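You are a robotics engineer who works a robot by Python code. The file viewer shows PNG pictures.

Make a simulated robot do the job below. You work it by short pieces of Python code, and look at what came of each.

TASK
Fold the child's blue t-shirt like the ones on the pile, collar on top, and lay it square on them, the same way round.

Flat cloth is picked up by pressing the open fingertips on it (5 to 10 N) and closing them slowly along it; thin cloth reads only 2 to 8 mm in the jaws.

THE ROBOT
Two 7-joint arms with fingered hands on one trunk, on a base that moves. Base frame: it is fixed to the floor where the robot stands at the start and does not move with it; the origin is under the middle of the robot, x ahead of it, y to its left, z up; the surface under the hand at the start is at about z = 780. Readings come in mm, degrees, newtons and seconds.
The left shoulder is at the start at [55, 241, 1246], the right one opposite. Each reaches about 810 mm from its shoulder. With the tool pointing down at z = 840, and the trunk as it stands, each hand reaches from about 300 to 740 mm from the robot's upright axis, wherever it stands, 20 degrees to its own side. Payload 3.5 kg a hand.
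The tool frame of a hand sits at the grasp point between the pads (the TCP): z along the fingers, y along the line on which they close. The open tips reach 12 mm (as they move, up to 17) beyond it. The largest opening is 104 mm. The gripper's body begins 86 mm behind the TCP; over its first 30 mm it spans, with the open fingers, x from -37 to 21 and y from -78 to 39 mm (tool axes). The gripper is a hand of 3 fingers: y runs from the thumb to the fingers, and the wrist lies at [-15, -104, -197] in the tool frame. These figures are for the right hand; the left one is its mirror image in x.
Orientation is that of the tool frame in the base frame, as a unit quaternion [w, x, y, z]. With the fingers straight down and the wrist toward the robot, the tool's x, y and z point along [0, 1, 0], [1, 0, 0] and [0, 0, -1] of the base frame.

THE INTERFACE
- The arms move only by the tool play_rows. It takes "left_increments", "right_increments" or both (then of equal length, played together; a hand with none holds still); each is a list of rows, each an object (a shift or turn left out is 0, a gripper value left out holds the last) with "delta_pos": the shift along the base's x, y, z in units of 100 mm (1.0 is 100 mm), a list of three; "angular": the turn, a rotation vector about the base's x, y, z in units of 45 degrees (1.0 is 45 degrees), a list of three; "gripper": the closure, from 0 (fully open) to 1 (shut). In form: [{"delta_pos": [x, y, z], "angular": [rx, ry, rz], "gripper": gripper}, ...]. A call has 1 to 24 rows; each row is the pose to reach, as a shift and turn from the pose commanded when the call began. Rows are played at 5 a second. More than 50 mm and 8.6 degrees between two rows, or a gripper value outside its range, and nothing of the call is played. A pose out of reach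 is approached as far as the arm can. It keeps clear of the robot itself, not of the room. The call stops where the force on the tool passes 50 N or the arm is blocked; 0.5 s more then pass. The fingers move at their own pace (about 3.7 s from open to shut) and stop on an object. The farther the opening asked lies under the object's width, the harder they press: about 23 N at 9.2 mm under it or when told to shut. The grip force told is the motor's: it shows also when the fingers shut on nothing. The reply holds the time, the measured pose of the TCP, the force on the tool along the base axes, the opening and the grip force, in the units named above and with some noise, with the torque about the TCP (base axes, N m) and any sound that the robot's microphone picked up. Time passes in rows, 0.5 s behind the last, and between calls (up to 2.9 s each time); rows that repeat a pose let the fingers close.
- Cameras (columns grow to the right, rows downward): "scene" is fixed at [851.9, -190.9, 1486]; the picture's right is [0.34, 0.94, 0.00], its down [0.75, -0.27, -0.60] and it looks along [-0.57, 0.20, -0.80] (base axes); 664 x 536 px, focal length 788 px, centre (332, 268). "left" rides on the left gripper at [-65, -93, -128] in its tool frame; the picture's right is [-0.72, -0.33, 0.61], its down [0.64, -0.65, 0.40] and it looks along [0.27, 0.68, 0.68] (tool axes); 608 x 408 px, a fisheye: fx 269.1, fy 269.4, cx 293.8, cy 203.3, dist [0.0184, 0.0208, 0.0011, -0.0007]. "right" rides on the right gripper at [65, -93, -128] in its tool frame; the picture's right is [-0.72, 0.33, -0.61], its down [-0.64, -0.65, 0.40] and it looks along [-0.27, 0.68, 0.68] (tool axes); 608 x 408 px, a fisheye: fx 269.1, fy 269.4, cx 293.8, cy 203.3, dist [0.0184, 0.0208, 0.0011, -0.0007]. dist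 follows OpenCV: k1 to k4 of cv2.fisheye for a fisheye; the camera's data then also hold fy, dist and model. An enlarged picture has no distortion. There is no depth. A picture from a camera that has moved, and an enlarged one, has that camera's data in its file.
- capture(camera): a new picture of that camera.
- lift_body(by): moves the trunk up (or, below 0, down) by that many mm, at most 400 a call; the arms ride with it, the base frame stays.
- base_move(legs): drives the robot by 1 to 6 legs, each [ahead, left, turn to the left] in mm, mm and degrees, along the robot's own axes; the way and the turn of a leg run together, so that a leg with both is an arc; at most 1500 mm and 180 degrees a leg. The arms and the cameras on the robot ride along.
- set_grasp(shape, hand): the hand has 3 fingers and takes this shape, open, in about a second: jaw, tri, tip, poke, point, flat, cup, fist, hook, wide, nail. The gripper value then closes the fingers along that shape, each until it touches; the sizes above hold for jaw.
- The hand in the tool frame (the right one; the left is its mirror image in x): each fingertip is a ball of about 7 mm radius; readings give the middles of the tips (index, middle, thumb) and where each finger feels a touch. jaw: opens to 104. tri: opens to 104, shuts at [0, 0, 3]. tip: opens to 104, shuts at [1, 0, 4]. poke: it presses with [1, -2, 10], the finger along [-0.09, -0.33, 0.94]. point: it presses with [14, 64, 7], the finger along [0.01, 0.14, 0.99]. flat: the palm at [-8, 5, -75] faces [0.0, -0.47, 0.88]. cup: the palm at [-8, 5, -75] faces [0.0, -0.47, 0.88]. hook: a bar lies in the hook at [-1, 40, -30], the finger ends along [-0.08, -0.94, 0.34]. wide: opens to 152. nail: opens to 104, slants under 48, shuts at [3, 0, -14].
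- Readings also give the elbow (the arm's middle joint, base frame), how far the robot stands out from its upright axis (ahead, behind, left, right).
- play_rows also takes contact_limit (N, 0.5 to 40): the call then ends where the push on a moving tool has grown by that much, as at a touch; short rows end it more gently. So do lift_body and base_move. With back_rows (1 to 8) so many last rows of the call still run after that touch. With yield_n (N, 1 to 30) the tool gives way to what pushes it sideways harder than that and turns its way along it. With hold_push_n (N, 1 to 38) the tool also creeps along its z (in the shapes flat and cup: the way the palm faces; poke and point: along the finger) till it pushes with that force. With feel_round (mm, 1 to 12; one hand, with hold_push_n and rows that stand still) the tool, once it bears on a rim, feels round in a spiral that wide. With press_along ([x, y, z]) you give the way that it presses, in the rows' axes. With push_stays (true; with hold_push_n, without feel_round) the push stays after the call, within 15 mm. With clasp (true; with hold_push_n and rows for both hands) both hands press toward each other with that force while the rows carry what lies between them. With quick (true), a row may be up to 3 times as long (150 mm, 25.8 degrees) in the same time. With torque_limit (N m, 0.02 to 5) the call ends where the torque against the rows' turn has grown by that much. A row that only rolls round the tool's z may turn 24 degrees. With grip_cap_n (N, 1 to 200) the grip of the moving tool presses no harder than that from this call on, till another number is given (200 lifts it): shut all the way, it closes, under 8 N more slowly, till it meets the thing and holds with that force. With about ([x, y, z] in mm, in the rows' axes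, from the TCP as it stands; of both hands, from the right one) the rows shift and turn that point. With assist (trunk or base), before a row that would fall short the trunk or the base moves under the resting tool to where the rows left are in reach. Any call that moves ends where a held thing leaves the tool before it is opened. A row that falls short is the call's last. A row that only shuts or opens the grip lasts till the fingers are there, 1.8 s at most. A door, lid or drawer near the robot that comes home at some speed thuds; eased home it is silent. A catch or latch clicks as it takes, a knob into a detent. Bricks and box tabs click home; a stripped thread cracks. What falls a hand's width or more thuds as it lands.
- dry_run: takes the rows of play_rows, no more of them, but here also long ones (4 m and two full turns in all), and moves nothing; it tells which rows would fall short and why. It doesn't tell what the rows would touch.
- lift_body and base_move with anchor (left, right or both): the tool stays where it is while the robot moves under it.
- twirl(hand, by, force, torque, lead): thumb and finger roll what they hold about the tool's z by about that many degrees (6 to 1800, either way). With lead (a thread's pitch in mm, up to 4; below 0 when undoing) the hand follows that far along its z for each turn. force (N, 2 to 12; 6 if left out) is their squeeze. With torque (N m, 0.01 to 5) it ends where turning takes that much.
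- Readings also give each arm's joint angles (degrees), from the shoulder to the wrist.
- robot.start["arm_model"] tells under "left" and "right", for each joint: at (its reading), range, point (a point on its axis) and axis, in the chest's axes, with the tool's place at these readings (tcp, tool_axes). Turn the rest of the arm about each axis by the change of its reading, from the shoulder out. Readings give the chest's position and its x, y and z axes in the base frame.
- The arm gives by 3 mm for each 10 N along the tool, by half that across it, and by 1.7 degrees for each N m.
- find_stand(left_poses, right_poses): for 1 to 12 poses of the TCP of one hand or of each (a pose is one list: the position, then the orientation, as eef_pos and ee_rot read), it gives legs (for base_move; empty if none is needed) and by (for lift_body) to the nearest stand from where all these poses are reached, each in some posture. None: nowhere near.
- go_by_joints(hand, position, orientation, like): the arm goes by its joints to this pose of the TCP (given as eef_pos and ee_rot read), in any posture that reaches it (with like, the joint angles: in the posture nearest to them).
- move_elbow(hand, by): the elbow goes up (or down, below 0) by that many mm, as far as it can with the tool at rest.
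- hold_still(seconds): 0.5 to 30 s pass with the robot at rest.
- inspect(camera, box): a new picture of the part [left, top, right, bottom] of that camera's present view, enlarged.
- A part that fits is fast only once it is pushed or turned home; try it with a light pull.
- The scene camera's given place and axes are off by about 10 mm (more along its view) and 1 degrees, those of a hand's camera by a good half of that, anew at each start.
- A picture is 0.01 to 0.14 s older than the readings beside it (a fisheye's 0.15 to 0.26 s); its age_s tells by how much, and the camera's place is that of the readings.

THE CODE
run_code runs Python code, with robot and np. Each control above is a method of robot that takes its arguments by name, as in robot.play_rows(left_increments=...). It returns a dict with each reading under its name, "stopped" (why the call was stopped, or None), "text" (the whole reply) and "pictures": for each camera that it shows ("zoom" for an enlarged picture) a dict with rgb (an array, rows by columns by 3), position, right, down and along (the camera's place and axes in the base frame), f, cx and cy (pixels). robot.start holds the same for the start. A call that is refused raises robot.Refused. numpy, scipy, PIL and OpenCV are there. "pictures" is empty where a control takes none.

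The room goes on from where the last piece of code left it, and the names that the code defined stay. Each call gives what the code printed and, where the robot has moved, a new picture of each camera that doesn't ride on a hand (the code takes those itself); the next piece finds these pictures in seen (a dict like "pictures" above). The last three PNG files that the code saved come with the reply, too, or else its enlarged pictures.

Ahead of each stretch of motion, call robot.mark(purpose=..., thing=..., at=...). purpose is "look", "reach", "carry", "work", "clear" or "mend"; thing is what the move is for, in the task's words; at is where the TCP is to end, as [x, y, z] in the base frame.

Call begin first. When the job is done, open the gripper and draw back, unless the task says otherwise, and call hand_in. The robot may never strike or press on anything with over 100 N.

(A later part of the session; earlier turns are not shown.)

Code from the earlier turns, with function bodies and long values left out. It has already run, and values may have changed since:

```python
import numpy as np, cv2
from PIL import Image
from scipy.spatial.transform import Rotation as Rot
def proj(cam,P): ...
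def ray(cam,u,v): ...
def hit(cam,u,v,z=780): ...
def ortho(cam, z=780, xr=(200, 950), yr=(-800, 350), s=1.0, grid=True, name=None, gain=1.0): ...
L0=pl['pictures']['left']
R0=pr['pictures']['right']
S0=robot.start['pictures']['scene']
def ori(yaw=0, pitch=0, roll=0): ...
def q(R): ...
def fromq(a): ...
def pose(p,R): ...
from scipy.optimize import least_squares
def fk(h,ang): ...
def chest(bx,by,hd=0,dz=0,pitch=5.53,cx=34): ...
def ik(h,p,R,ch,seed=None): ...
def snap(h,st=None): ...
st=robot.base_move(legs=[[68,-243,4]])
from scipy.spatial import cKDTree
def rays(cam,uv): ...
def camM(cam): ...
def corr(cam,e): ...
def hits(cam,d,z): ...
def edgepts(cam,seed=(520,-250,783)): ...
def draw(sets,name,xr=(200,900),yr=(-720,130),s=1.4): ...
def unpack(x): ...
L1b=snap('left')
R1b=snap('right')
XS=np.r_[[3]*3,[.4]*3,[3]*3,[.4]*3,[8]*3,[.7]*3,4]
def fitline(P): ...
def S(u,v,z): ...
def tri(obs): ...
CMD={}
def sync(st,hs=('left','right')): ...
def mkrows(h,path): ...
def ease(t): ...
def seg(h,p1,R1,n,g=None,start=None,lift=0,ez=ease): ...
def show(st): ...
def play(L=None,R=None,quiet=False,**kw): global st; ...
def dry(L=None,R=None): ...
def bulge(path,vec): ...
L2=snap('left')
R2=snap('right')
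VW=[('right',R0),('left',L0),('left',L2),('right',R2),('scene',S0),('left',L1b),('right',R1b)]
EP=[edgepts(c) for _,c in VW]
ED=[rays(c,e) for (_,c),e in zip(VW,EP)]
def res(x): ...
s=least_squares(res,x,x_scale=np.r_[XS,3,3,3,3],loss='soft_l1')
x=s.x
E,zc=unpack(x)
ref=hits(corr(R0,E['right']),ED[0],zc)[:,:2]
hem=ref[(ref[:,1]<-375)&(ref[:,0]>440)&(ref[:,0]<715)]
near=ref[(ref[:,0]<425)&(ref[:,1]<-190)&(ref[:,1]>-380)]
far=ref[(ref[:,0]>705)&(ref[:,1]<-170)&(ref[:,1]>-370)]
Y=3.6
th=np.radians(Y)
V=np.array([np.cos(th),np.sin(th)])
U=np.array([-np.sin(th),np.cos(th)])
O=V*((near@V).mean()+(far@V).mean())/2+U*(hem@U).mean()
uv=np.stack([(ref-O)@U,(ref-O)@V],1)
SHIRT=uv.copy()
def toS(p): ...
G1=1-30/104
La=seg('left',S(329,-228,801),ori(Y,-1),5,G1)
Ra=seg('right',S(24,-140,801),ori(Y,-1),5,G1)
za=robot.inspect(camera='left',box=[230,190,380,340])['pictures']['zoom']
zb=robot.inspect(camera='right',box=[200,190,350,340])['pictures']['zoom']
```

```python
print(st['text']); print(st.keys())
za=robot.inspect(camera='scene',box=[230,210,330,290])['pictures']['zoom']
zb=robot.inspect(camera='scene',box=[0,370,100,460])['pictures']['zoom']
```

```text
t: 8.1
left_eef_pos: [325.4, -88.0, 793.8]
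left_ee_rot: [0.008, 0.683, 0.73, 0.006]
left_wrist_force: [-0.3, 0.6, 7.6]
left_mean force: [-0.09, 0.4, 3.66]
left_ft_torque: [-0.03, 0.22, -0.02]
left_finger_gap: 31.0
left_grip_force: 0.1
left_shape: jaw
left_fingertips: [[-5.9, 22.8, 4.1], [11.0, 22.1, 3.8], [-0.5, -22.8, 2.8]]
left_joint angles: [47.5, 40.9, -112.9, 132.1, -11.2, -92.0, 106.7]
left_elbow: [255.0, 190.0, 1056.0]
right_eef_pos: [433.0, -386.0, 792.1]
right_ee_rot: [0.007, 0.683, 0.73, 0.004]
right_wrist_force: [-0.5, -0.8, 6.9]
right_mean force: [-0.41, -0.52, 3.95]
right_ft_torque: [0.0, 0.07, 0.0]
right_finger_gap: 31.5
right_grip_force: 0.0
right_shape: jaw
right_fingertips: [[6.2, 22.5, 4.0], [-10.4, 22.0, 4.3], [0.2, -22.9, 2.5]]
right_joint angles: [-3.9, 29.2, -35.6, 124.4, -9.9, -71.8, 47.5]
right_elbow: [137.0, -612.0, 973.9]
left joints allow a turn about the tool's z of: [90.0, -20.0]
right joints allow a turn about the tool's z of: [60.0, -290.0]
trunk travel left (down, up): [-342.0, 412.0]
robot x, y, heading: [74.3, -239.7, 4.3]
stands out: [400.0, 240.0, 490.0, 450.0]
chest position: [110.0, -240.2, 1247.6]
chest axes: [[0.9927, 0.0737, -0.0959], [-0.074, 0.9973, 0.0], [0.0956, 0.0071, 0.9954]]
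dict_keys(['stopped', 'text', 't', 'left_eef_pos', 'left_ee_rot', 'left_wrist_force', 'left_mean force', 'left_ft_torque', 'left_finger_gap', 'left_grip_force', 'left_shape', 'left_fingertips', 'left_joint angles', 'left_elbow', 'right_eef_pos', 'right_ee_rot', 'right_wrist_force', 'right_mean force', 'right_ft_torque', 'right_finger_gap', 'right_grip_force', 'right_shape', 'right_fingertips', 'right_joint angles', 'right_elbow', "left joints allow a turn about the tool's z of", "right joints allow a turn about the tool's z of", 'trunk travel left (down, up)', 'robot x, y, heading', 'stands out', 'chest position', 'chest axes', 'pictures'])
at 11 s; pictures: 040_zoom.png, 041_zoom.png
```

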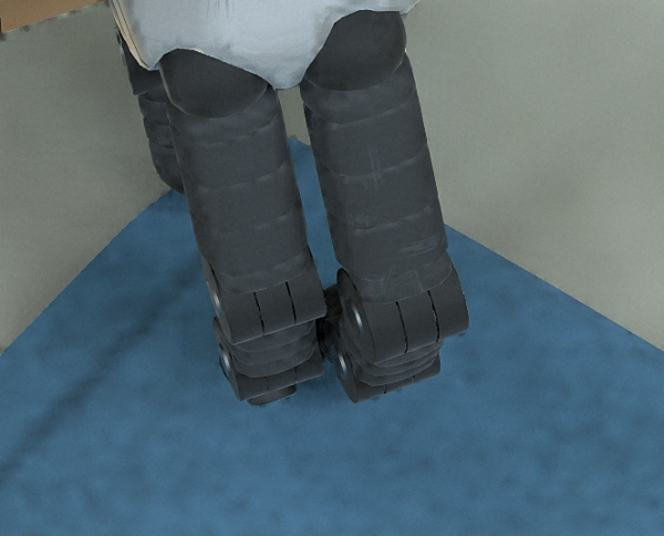

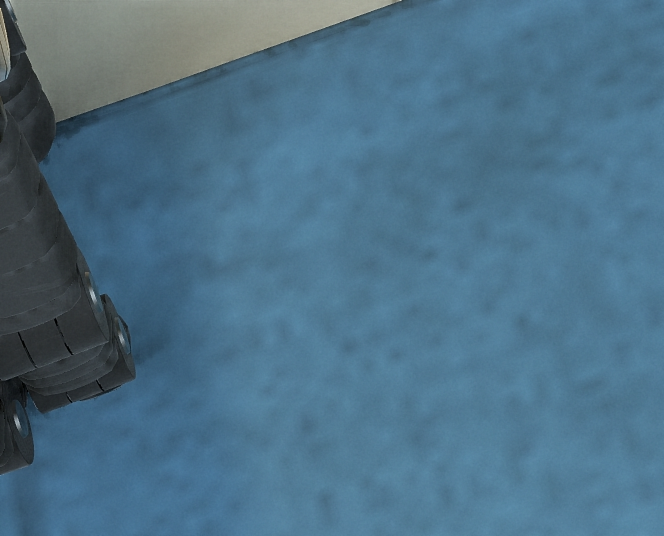

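```python
CMD['left'][0][2]=791.6; CMD['right'][0][2]=790.0
def pinch(h,gap0,dirv,R1=None,step=4,hold=4,frac=0.5):
    p0,R0_=CMD[h]; R1=R0_ if R1 is None else R1; out=[]; dv=(R1*R0_.inv()).as_rotvec()
    gaps=list(np.arange(gap0-step,11,-step)); n=len(gaps); i=0
    allg=list(np.arange(gap0-step,3,-step))+[4]*hold
    for i,gp in enumerate(allg):
        g=1-gp/104 if i<n else 1.0
        out.append((p0+np.array(dirv)*(gap0-gp)*frac,Rot.from_rotvec(dv*min(1,(i+1)/2))*R0_,g))
    return out
V3=np.r_[V,0]; U3=np.r_[U,0]
La=pinch('left',30,V3,ori(Y,1)); Ra=pinch('right',30,V3,ori(Y,0.5))
robot.mark(purpose='reach',thing="blue t-shirt, pinch near sleeve and hem corner",at=[float(a) for a in La[-1][0]])
play(La,Ra,hold_push_n=7)
def hz():
    za=robot.inspect(camera='left',box=[230,170,400,340])['pictures']['zoom']
    zb=robot.inspect(camera='right',box=[180,170,350,340])['pictures']['zoom']
    return za,zb
za,zb=hz()
```

```text
t 14.0 stopped None
left [339.2, -86.5, 792.7] F [0.4, 1.4, 7.1] T [0.0, 0.0, 0.05] gap 5.0 gf 23.0 tips [[-7.7, 8.3, 2.9], [11.3, 3.9, 1.2], [-1.7, -5.1, 0.9]] 
    J [49.3, 41.5, -110.6, 130.9, -6.3, -88.7, 105.1] elb [260.0, 192.0, 1063.0] err [1.  0.4 1.1] [-0.2 -0.3 -0. ]
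right [446.0, -384.6, 791.7] F [-2.6, -0.7, 9.0] T [0.12, -0.17, 0.02] gap 5.2 gf 23.2 tips [[6.2, 8.7, 2.8], [-12.0, 5.4, 2.9], [1.4, -1.6, 0.2]] 
    J [-1.2, 28.5, -35.1, 122.4, -7.2, -72.4, 46.0] elb [149.0, -608.0, 972.0] err [0.9 1.2 1.7] [ 0.  -0.7  0.3]
  | left_mean force: [-0.96, -0.05, 8.17]
  | right_mean force: [-2.08, -0.31, 8.13]
  | left joints allow a turn about the tool's z of: [90.0, -40.0]
  | right joints allow a turn about the tool's z of: [60.0, -270.0]
  | trunk travel left (down, up): [-342.0, 412.0]
  | robot x, y, heading: [74.3, -239.7, 4.3]
  | chest position: [109.7, -239.9, 1247.6]
  | chest axes: [[0.9927, 0.0737, -0.0956], [-0.0741, 0.9973, -0.0003], [0.0953, 0.0074, 0.9954]]
at 14 s; pictures: scene, 043_zoom.png, 044_zoom.png
```

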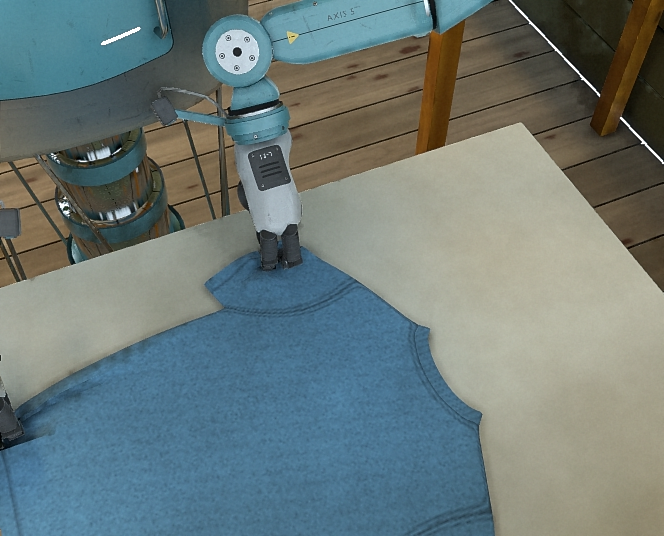

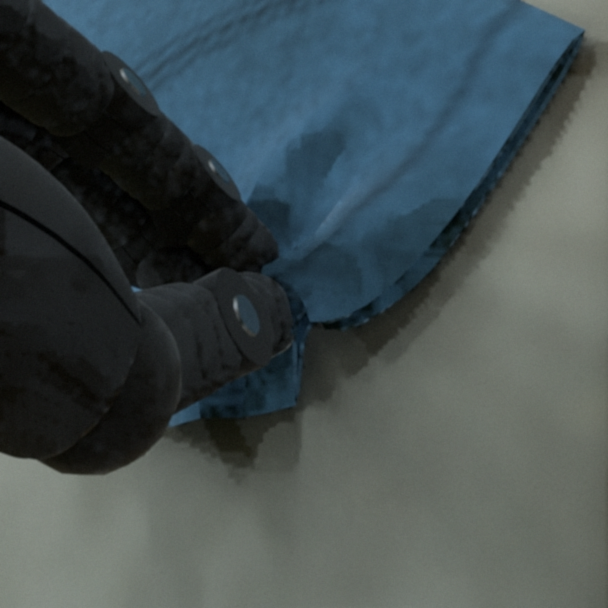

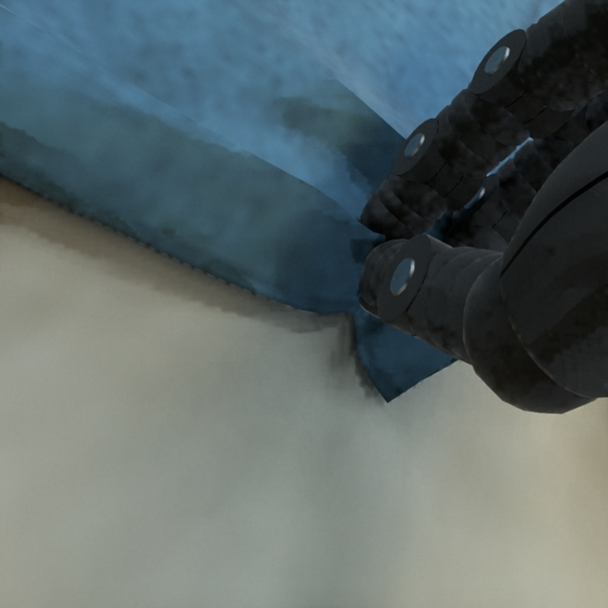

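```python
def sortho(cam,h,z=782,ur=(-80,500),vr=(-300,300),s=1.8,gain=1.2,outline=True,marks=()):
    # shirt frame: left = +u, up = +v
    c=corr(cam,E[h]); us=np.arange(ur[1],ur[0],-1/s); vs=np.arange(vr[1],vr[0],-1/s)
    UU,VV=np.meshgrid(us,vs); P=np.concatenate([O+UU[...,None]*U+VV[...,None]*V,np.full(UU.shape+(1,),z)],-1)
    w=proj(c,P).astype(np.float32); im=cv2.remap(cam['rgb'],w[...,0],w[...,1],cv2.INTER_CUBIC); im=np.clip(im*gain,0,255).astype(np.uint8)
    o=im.copy(); px=lambda u,v:(int(round((ur[1]-u)*s)),int(round((vr[1]-v)*s)))
    for u in range(int(np.ceil(ur[0]/50))*50,ur[1],50):
        cv2.line(o,px(u,vr[0]),px(u,vr[1]),(255,255,255),1)
        for t in(o,im): cv2.putText(t,str(u),(px(u,0)[0]+2,12),0,0.45,(255,255,0),1)
    for v in range(int(np.ceil(vr[0]/50))*50,vr[1],50):
        cv2.line(o,px(ur[0],v),px(ur[1],v),(255,255,255),1)
        for t in(o,im): cv2.putText(t,str(v),(2,px(0,v)[1]-2),0,0.45,(255,255,0),1)
    im=cv2.addWeighted(im,0.78,o,0.22,0)
    if outline:
        for u,v in SHIRT[::12]: cv2.circle(im,px(u,v),1,(255,0,0),-1)
    for u,v in marks: cv2.circle(im,px(u,v),4,(255,255,0),1)
    return im
def look(cams=('scene','left','right'),**kw):
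    global PIC
    PIC={}
    for h,n in zip(cams,'abc'):
        PIC[h]=snap(h); Image.fromarray(sortho(PIC[h],h,gain={'scene':1.1,'left':1.5,'right':1.3}[h],**kw)).save(n+'.png')
look()
```

```text
at 15 s; pictures: a.png, b.png, c.png
```

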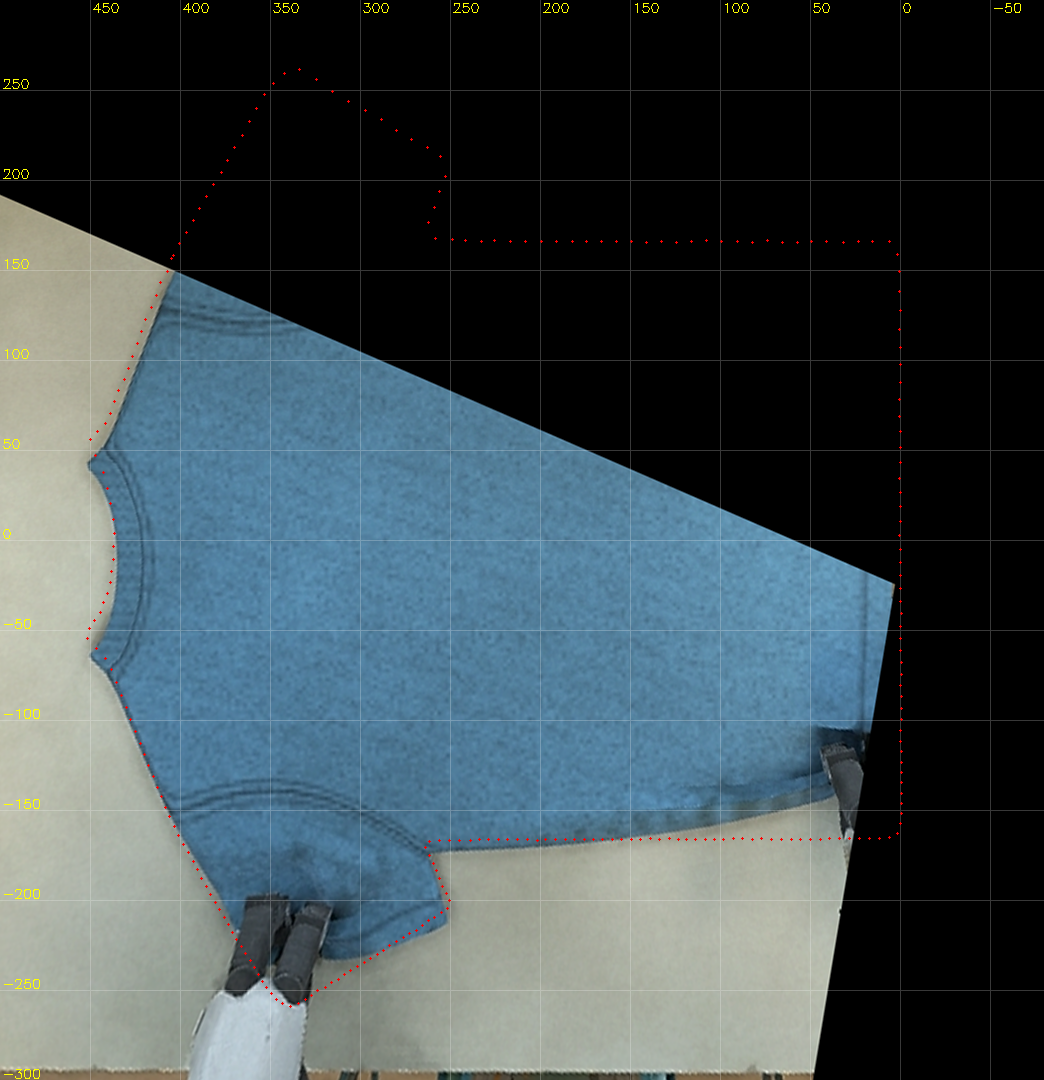

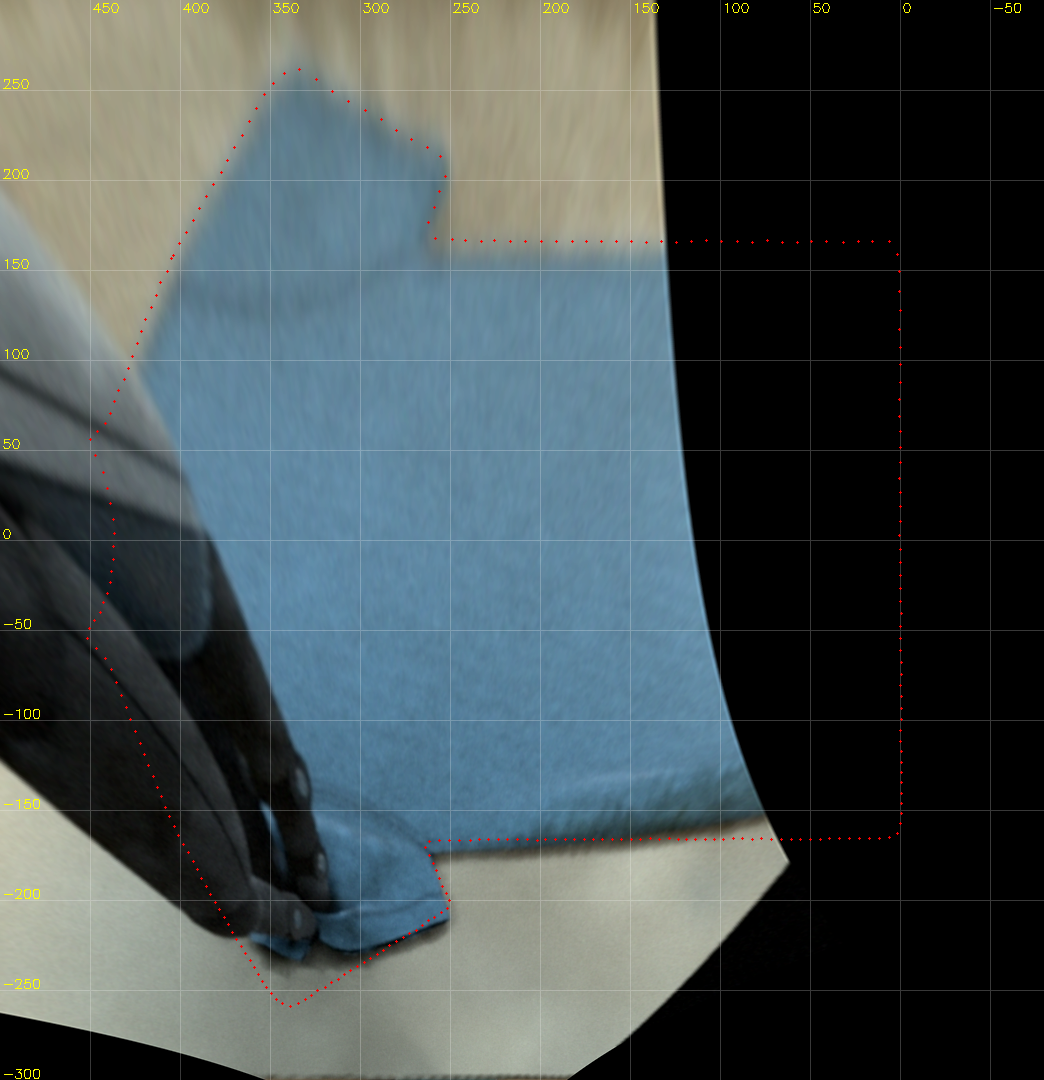

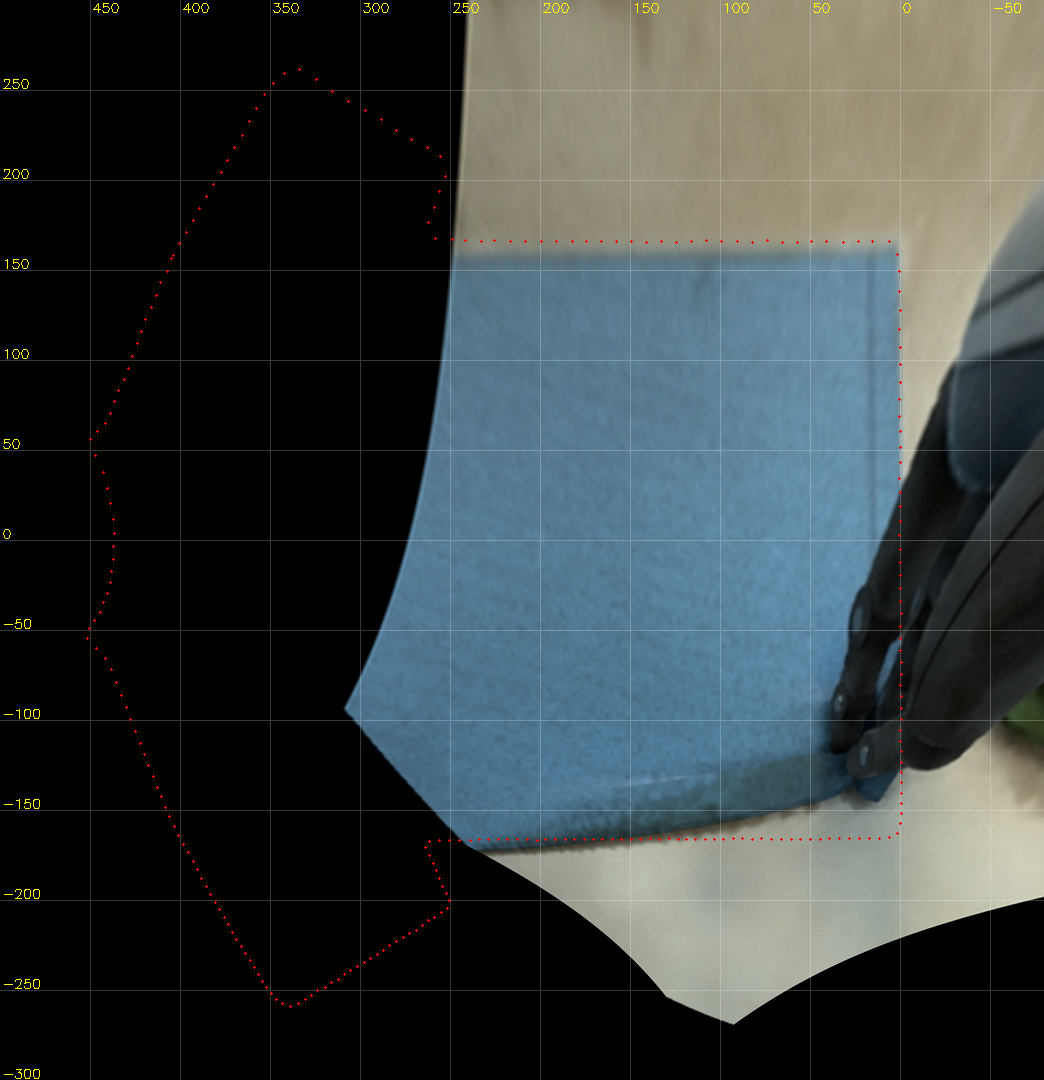

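```python
CMD['left'][0][2]=790.6; CMD['right'][0][2]=789.3
def arc(h,u1,v1,z1,H,pitch1,n,p0pitch=0,yaw0=None,yaw1=None):
    a=toS(CMD[h][0]); out=[]
    for i in range(1,n+1):
        t=i/n; s=0.5*t+0.5*ease(t); ph=np.pi*s; w=0.5-0.5*np.cos(ph)
        w=0.8*w+0.2*s
        u=a[0]+(u1-a[0])*w; v=a[1]+(v1-a[1])*w; z=a[2]+(z1-a[2])*s+H*np.sin(ph)
        k=ease(min(1,t/0.8))
        out.append((S(u,v,z),ori(Y,p0pitch+(pitch1-p0pitch)*k),None))
    return out
La=arc('left',329,16,803,90,36,20,1); Ra=arc('right',24,-58,801,27,42,20,0.5)
print([toS(p).round().tolist() for p,_,_ in La][::2]); dry(La,Ra)
robot.mark(purpose='work',thing="fold the near side of the blue t-shirt in",at=[float(a) for a in La[-1][0]])
play(La,Ra)
look()
```

```text
[[329.0, -213.0, 799.0], [329.0, -206.0, 820.0], [329.0, -188.0, 846.0], [329.0, -160.0, 869.0], [329.0, -121.0, 884.0], [329.0, -78.0, 886.0], [329.0, -39.0, 874.0], [329.0, -11.0, 853.0], [329.0, 7.0, 830.0], [329.0, 14.0, 811.0]]
every row is in reach
left fingertips at the last pose, as now bent (base frame): [[574.0, -81.0, 795.0], [570.0, -61.0, 799.0], [565.0, -75.0, 804.0]]
right fingertips at the last pose, as now bent (base frame): [[518.0, -372.0, 792.0], [518.0, -392.0, 794.0], [513.0, -381.0, 801.0]]
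t 16.4 stopped stopped in row 8 (left hand): the held thing left the tool; the commanded pose is now the measured one
left [399.7, -82.4, 870.6] F [0.0, -0.3, 0.2] T [0.04, 0.04, 0.01] gap 0.0 gf 22.9 tips [[-2.7, -1.5, 1.3], [12.0, 6.2, 4.0], [4.6, 3.3, -1.2]] 
    J [65.3, 43.5, -93.9, 130.6, 36.2, -85.8, 90.0] elb [303.0, 203.0, 1124.0] err [-169.   -10.    67.6] [  1.3 -19.8   0.1]
right [464.1, -384.7, 814.3] F [0.0, -0.9, -0.7] T [0.17, -0.03, 0.01] gap 2.2 gf 23.4 tips [[7.3, 8.0, 2.3], [-10.1, 6.0, 3.5], [0.2, -0.9, 0.7]] 
    J [14.1, 23.5, -31.2, 115.4, 14.0, -94.2, 37.5] elb [222.0, -580.0, 970.0] err [-49.9  -3.3  13.3] [  1.3 -23.5   0.1]
  | left joints allow a turn about the tool's z of: [240.0, -90.0]
  | right joints allow a turn about the tool's z of: [40.0, -210.0]
  | trunk travel left (down, up): [-342.0, 412.0]
  | robot x, y, heading: [74.3, -239.7, 4.3]
  | chest position: [111.2, -240.1, 1247.9]
  | chest axes: [[0.9926, 0.0737, -0.0966], [-0.074, 0.9973, 0.0], [0.0964, 0.0072, 0.9953]]
  | stopped in row 8 (left hand): the held thing left the tool; the commanded pose is now the measured one
at 17 s; pictures: scene, a.png, b.png, c.png
```

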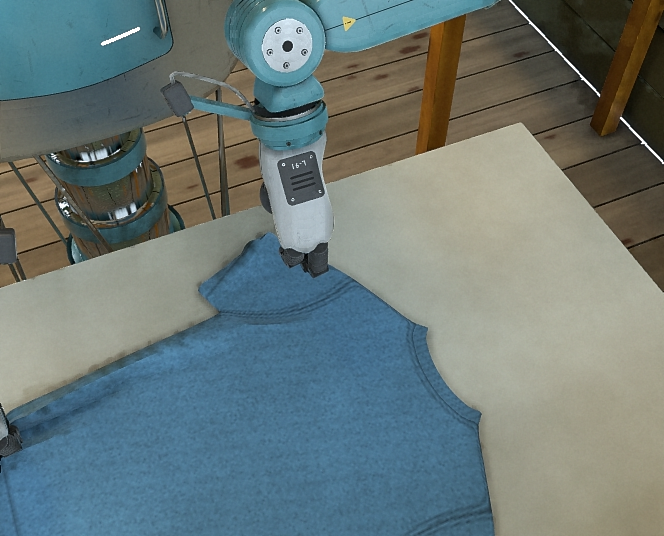

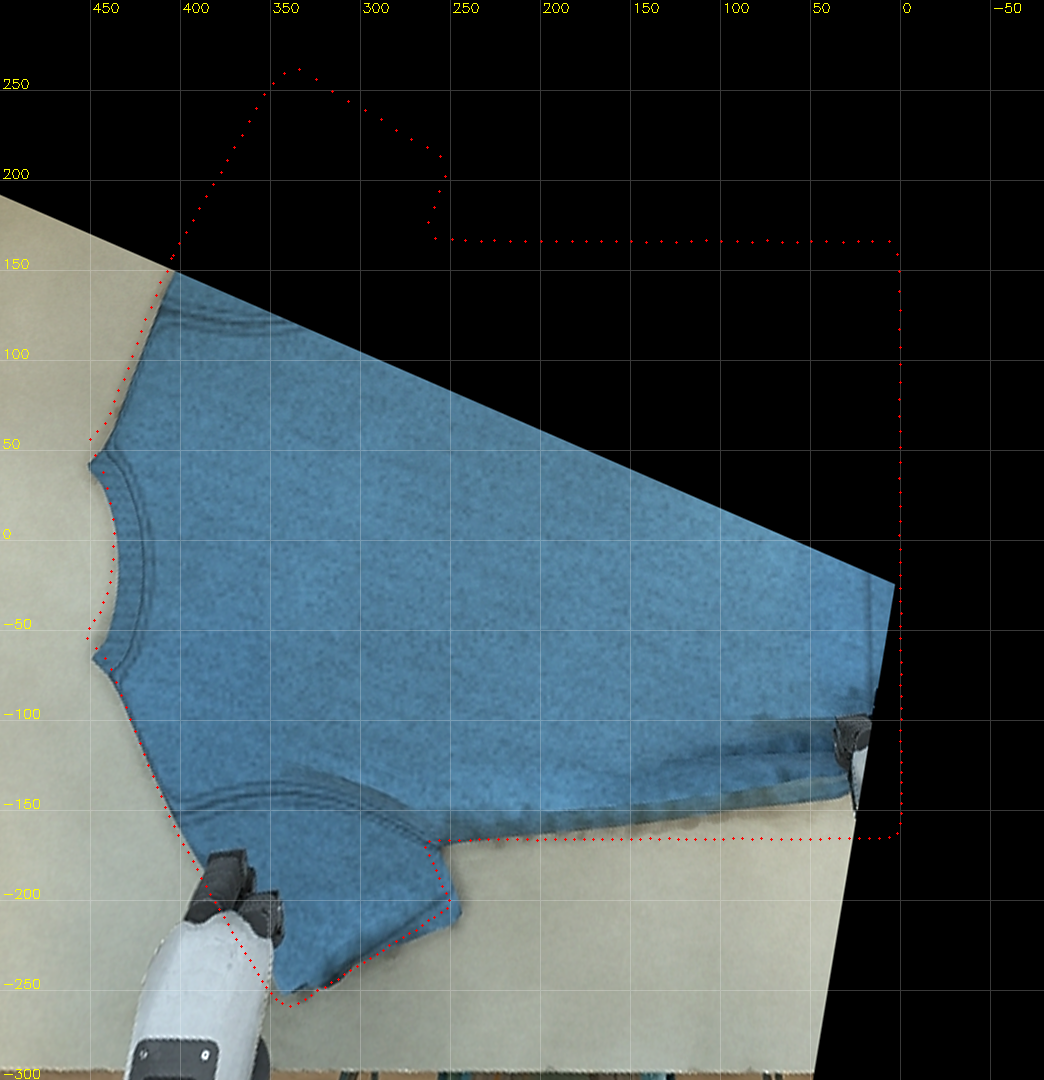

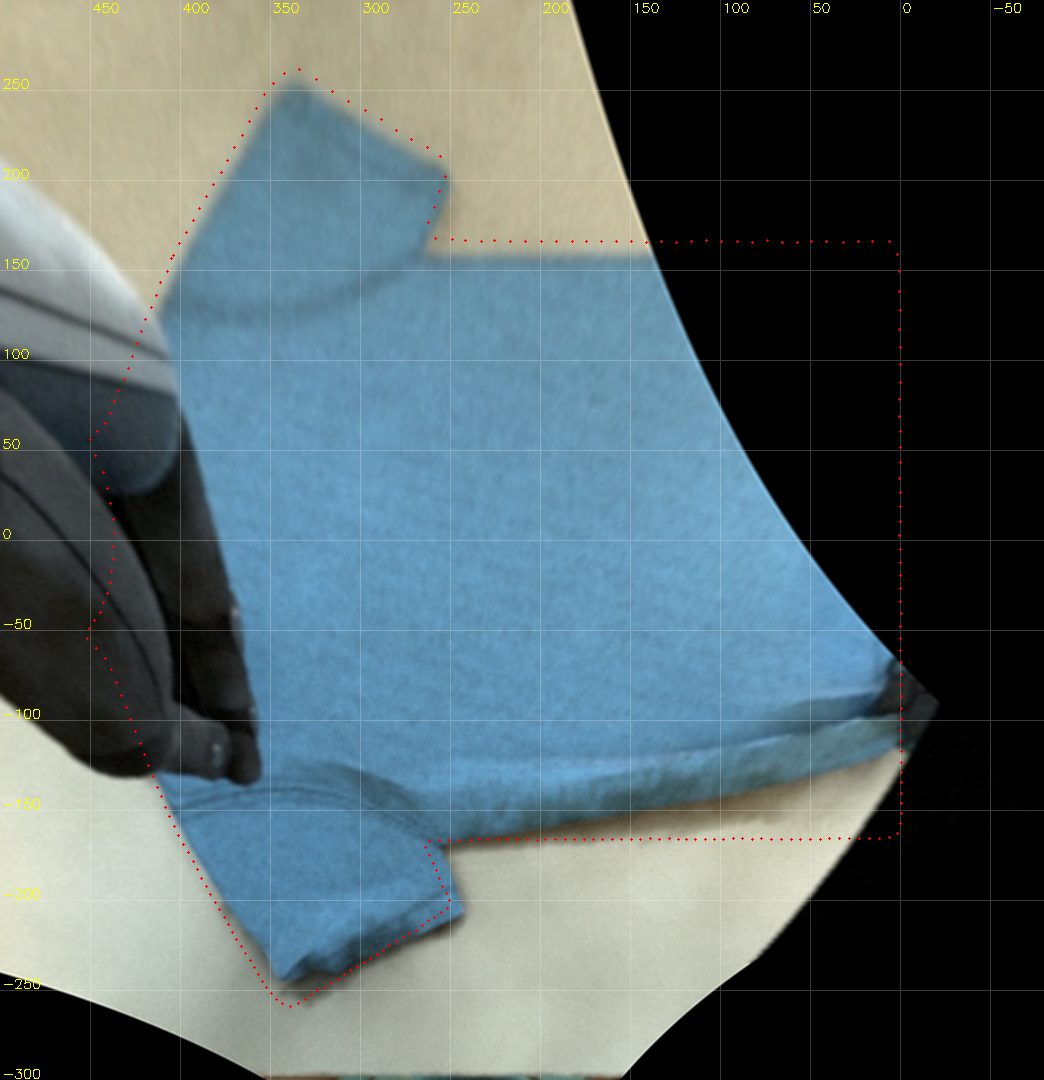

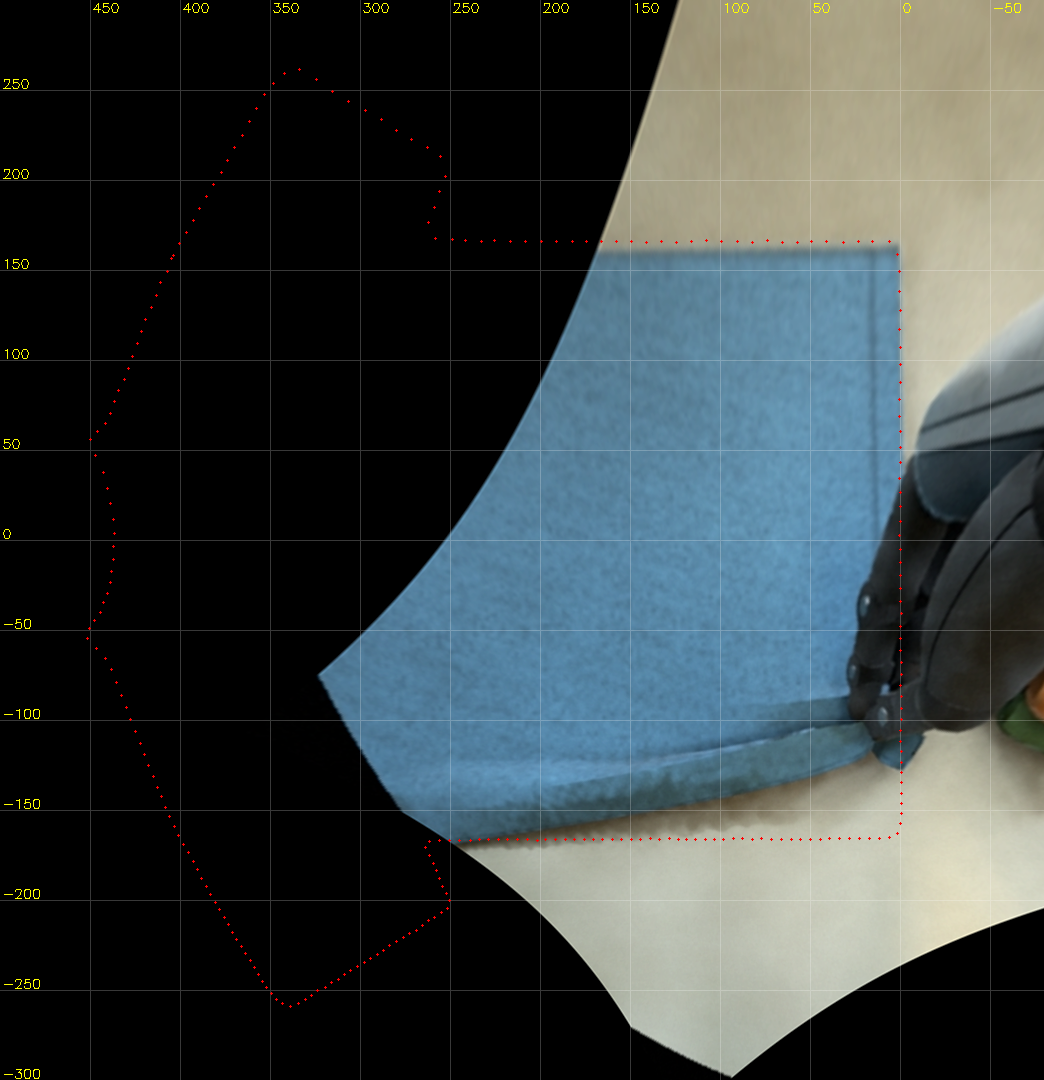

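```python
sync(st)
za=robot.inspect(camera='left',box=[230,170,460,400])['pictures']['zoom']
zb=robot.inspect(camera='right',box=[180,170,350,340])['pictures']['zoom']
zc_=robot.inspect(camera='scene',box=[185,210,345,340])['pictures']['zoom']
```

```text
at 17 s; pictures: 055_zoom.png, 056_zoom.png, 057_zoom.png
```

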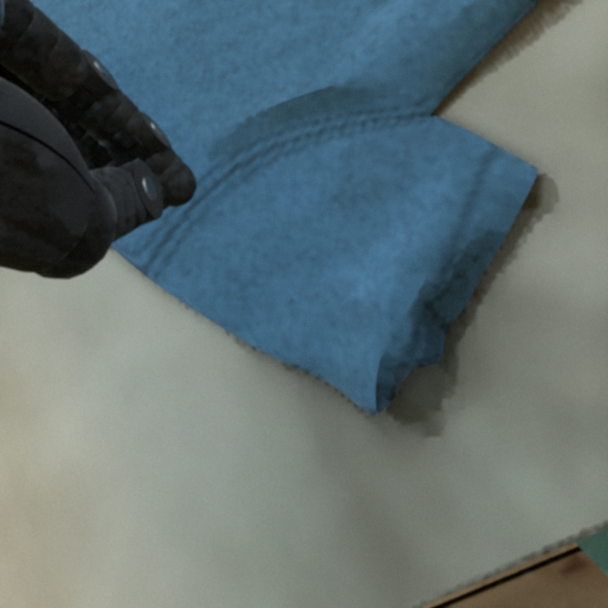

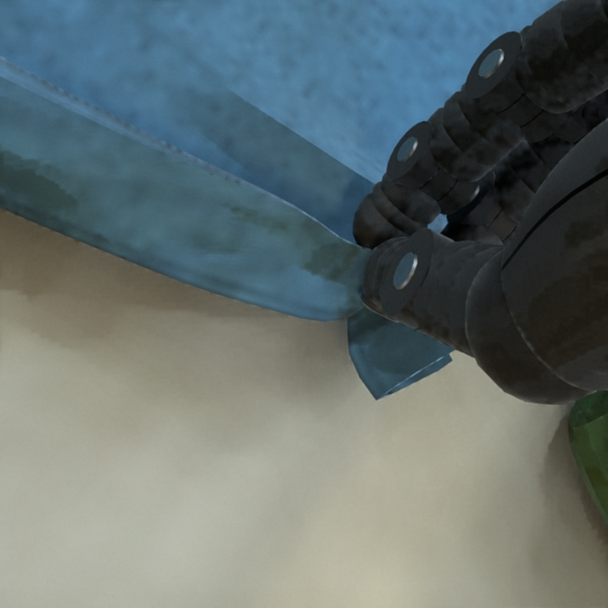

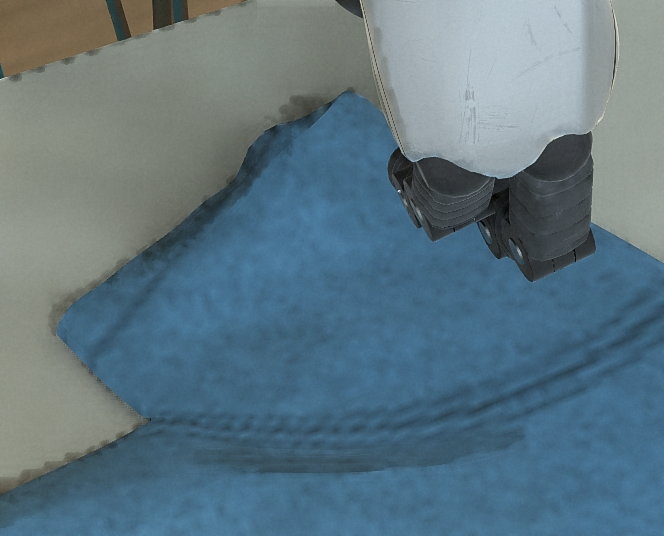

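```python
G2=1-56/104
robot.mark(purpose='mend',thing="blue t-shirt, near sleeve (grip it anew)",at=[float(a) for a in S(326,-207,793)])
La=seg('left',S(326,-206,802),ori(Y,1),10,G2,lift=10)
play(La,quiet=True)
play([La[-1]]*7,hold_push_n=8)
za=robot.inspect(camera='left',box=[230,170,420,360])['pictures']['zoom']
```

```text
t 20.9 stopped None
left [347.5, -89.8, 793.1] F [-0.9, 0.3, 7.7] T [0.04, -0.19, 0.02] gap 56.2 gf 0.2 tips [[-5.0, 35.2, 3.8], [11.1, 34.9, 3.1], [0.3, -36.7, 2.7]] 
    J [48.9, 40.8, -108.9, 129.8, -5.8, -88.5, 104.1] elb [261.0, 189.0, 1061.0] err [ 0.2 -0.5 -8.9] [-0.  -0.6  0.2]
right [463.5, -384.5, 814.5] F [-0.3, -1.2, -0.6] T [0.2, -0.07, 0.02] gap 2.2 gf 22.6 tips [[7.3, 8.0, 2.3], [-10.1, 6.0, 3.5], [0.2, -0.9, 0.7]] 
    J [14.0, 23.5, -31.3, 115.4, 13.9, -94.0, 37.5] elb [222.0, -580.0, 970.0] err [-0.6  0.2  0.2] [ 0.  -0.2  0. ]
  | left_mean force: [-0.31, 0.15, 4.51]
  | right_mean force: [-0.16, -0.93, -0.57]
  | left joints allow a turn about the tool's z of: [90.0, -40.0]
  | trunk travel left (down, up): [-342.0, 412.0]
  | robot x, y, heading: [74.3, -239.7, 4.3]
  | chest position: [110.2, -240.2, 1248.1]
  | chest axes: [[0.9927, 0.0737, -0.0957], [-0.074, 0.9973, 0.0], [0.0955, 0.0071, 0.9954]]
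at 21 s; pictures: scene, 060_zoom.png
```

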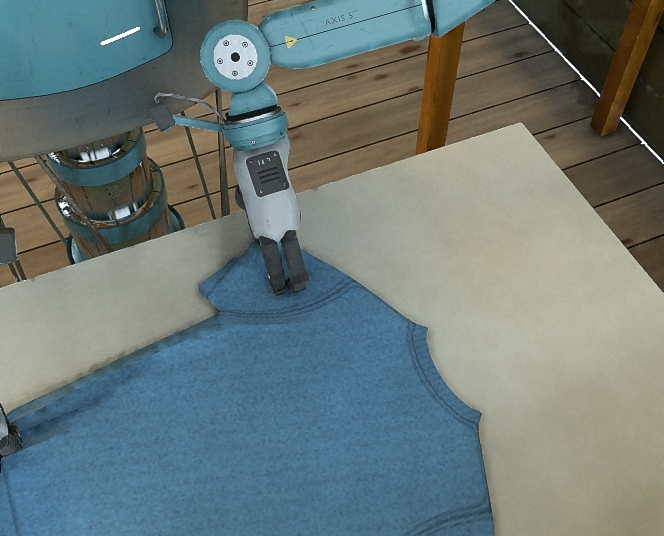

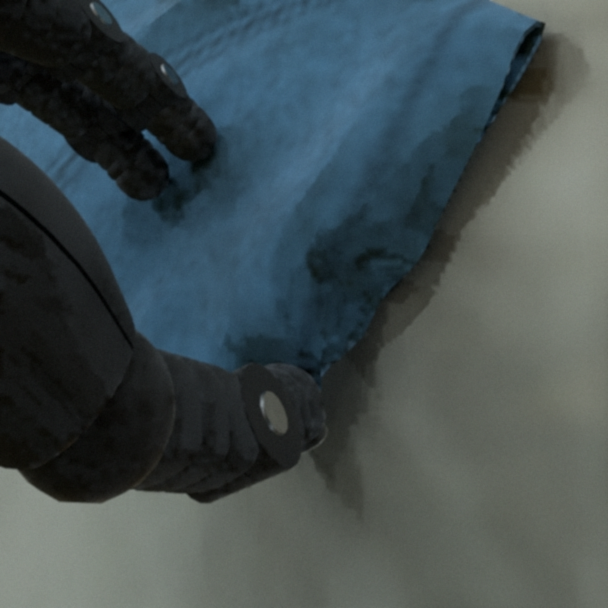

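```python
CMD['left'][0][2]=790.8
La=pinch('left',56,V3,ori(Y,0),step=3.3,hold=4,frac=0.56); print(len(La))
play(La,hold_push_n=8)
za=robot.inspect(camera='left',box=[230,190,380,340])['pictures']['zoom']
zc_=robot.inspect(camera='scene',box=[205,220,345,330])['pictures']['zoom']
```

```text
20
t 25.0 stopped None
left [376.6, -88.8, 792.0] F [-1.7, -0.8, 8.7] T [-0.09, -0.05, -0.04] gap 8.5 gf 23.0 tips [[-5.0, 9.0, 2.8], [11.0, 8.8, 1.9], [-1.2, -6.2, 1.0]] 
    J [50.7, 40.8, -106.4, 126.6, -3.1, -84.6, 102.4] elb [268.0, 190.0, 1067.0] err [ 0.2 -1.3  1.2] [-0.4 -0.3  0.1]
right [463.4, -384.6, 814.6] F [-0.3, -1.0, -0.6] T [0.16, -0.08, 0.01] gap 2.2 gf 22.8 tips [[7.3, 8.0, 2.3], [-10.1, 6.0, 3.5], [0.2, -0.9, 0.7]] 
    J [14.0, 23.5, -31.3, 115.4, 13.9, -94.0, 37.5] elb [222.0, -580.0, 970.0] err [-0.7  0.1  0.3] [ 0.  -0.2  0. ]
  | left_mean force: [-1.64, -0.21, 8.77]
  | right_mean force: [-0.18, -0.99, -0.49]
  | left joints allow a turn about the tool's z of: [90.0, -70.0]
  | trunk travel left (down, up): [-342.0, 412.0]
  | robot x, y, heading: [74.3, -239.7, 4.3]
  | chest position: [110.0, -240.4, 1248.1]
  | chest axes: [[0.9927, 0.0737, -0.0956], [-0.074, 0.9973, 0.0002], [0.0953, 0.0069, 0.9954]]
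at 25 s; pictures: scene, 063_zoom.png, 064_zoom.png
```

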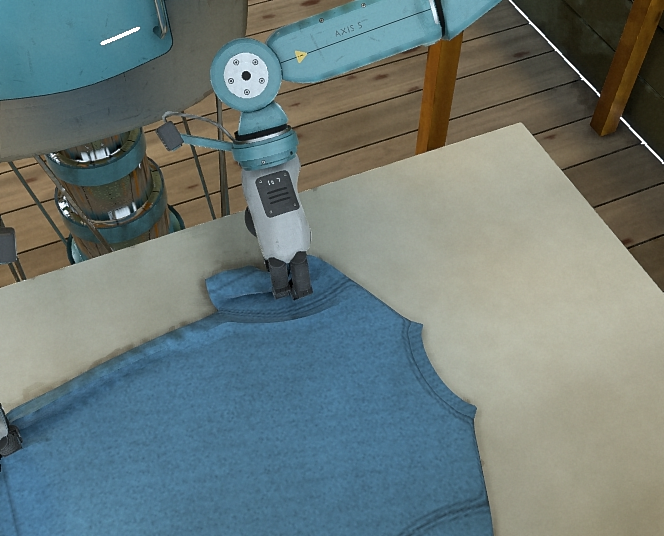

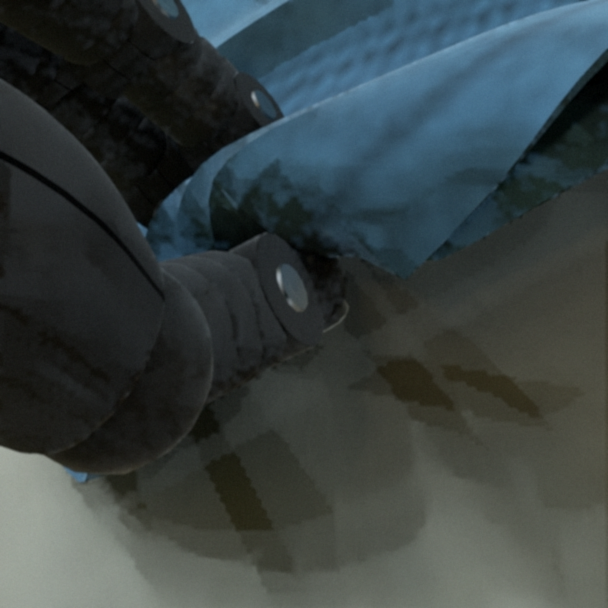

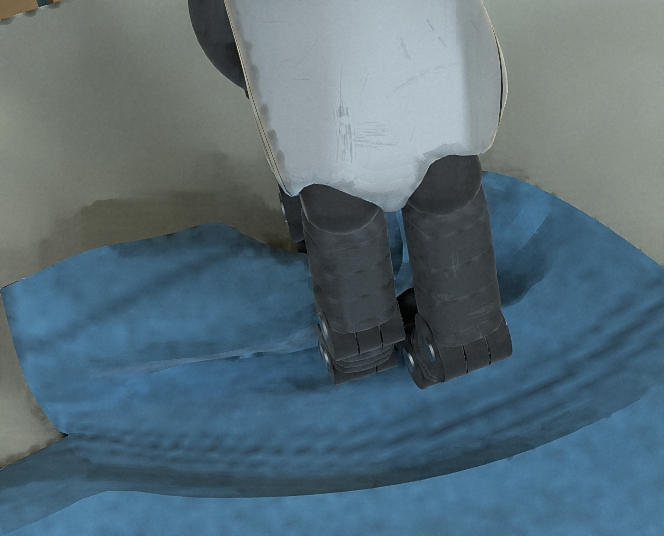

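```python
look(); print(toS(st['left_eef_pos']),toS(st['right_eef_pos']))
```

```text
[ 324.68626681 -176.75771375  792.        ] [  24.01974345 -108.7024294   814.6       ]
at 25 s; pictures: a.png, b.png, c.png
```

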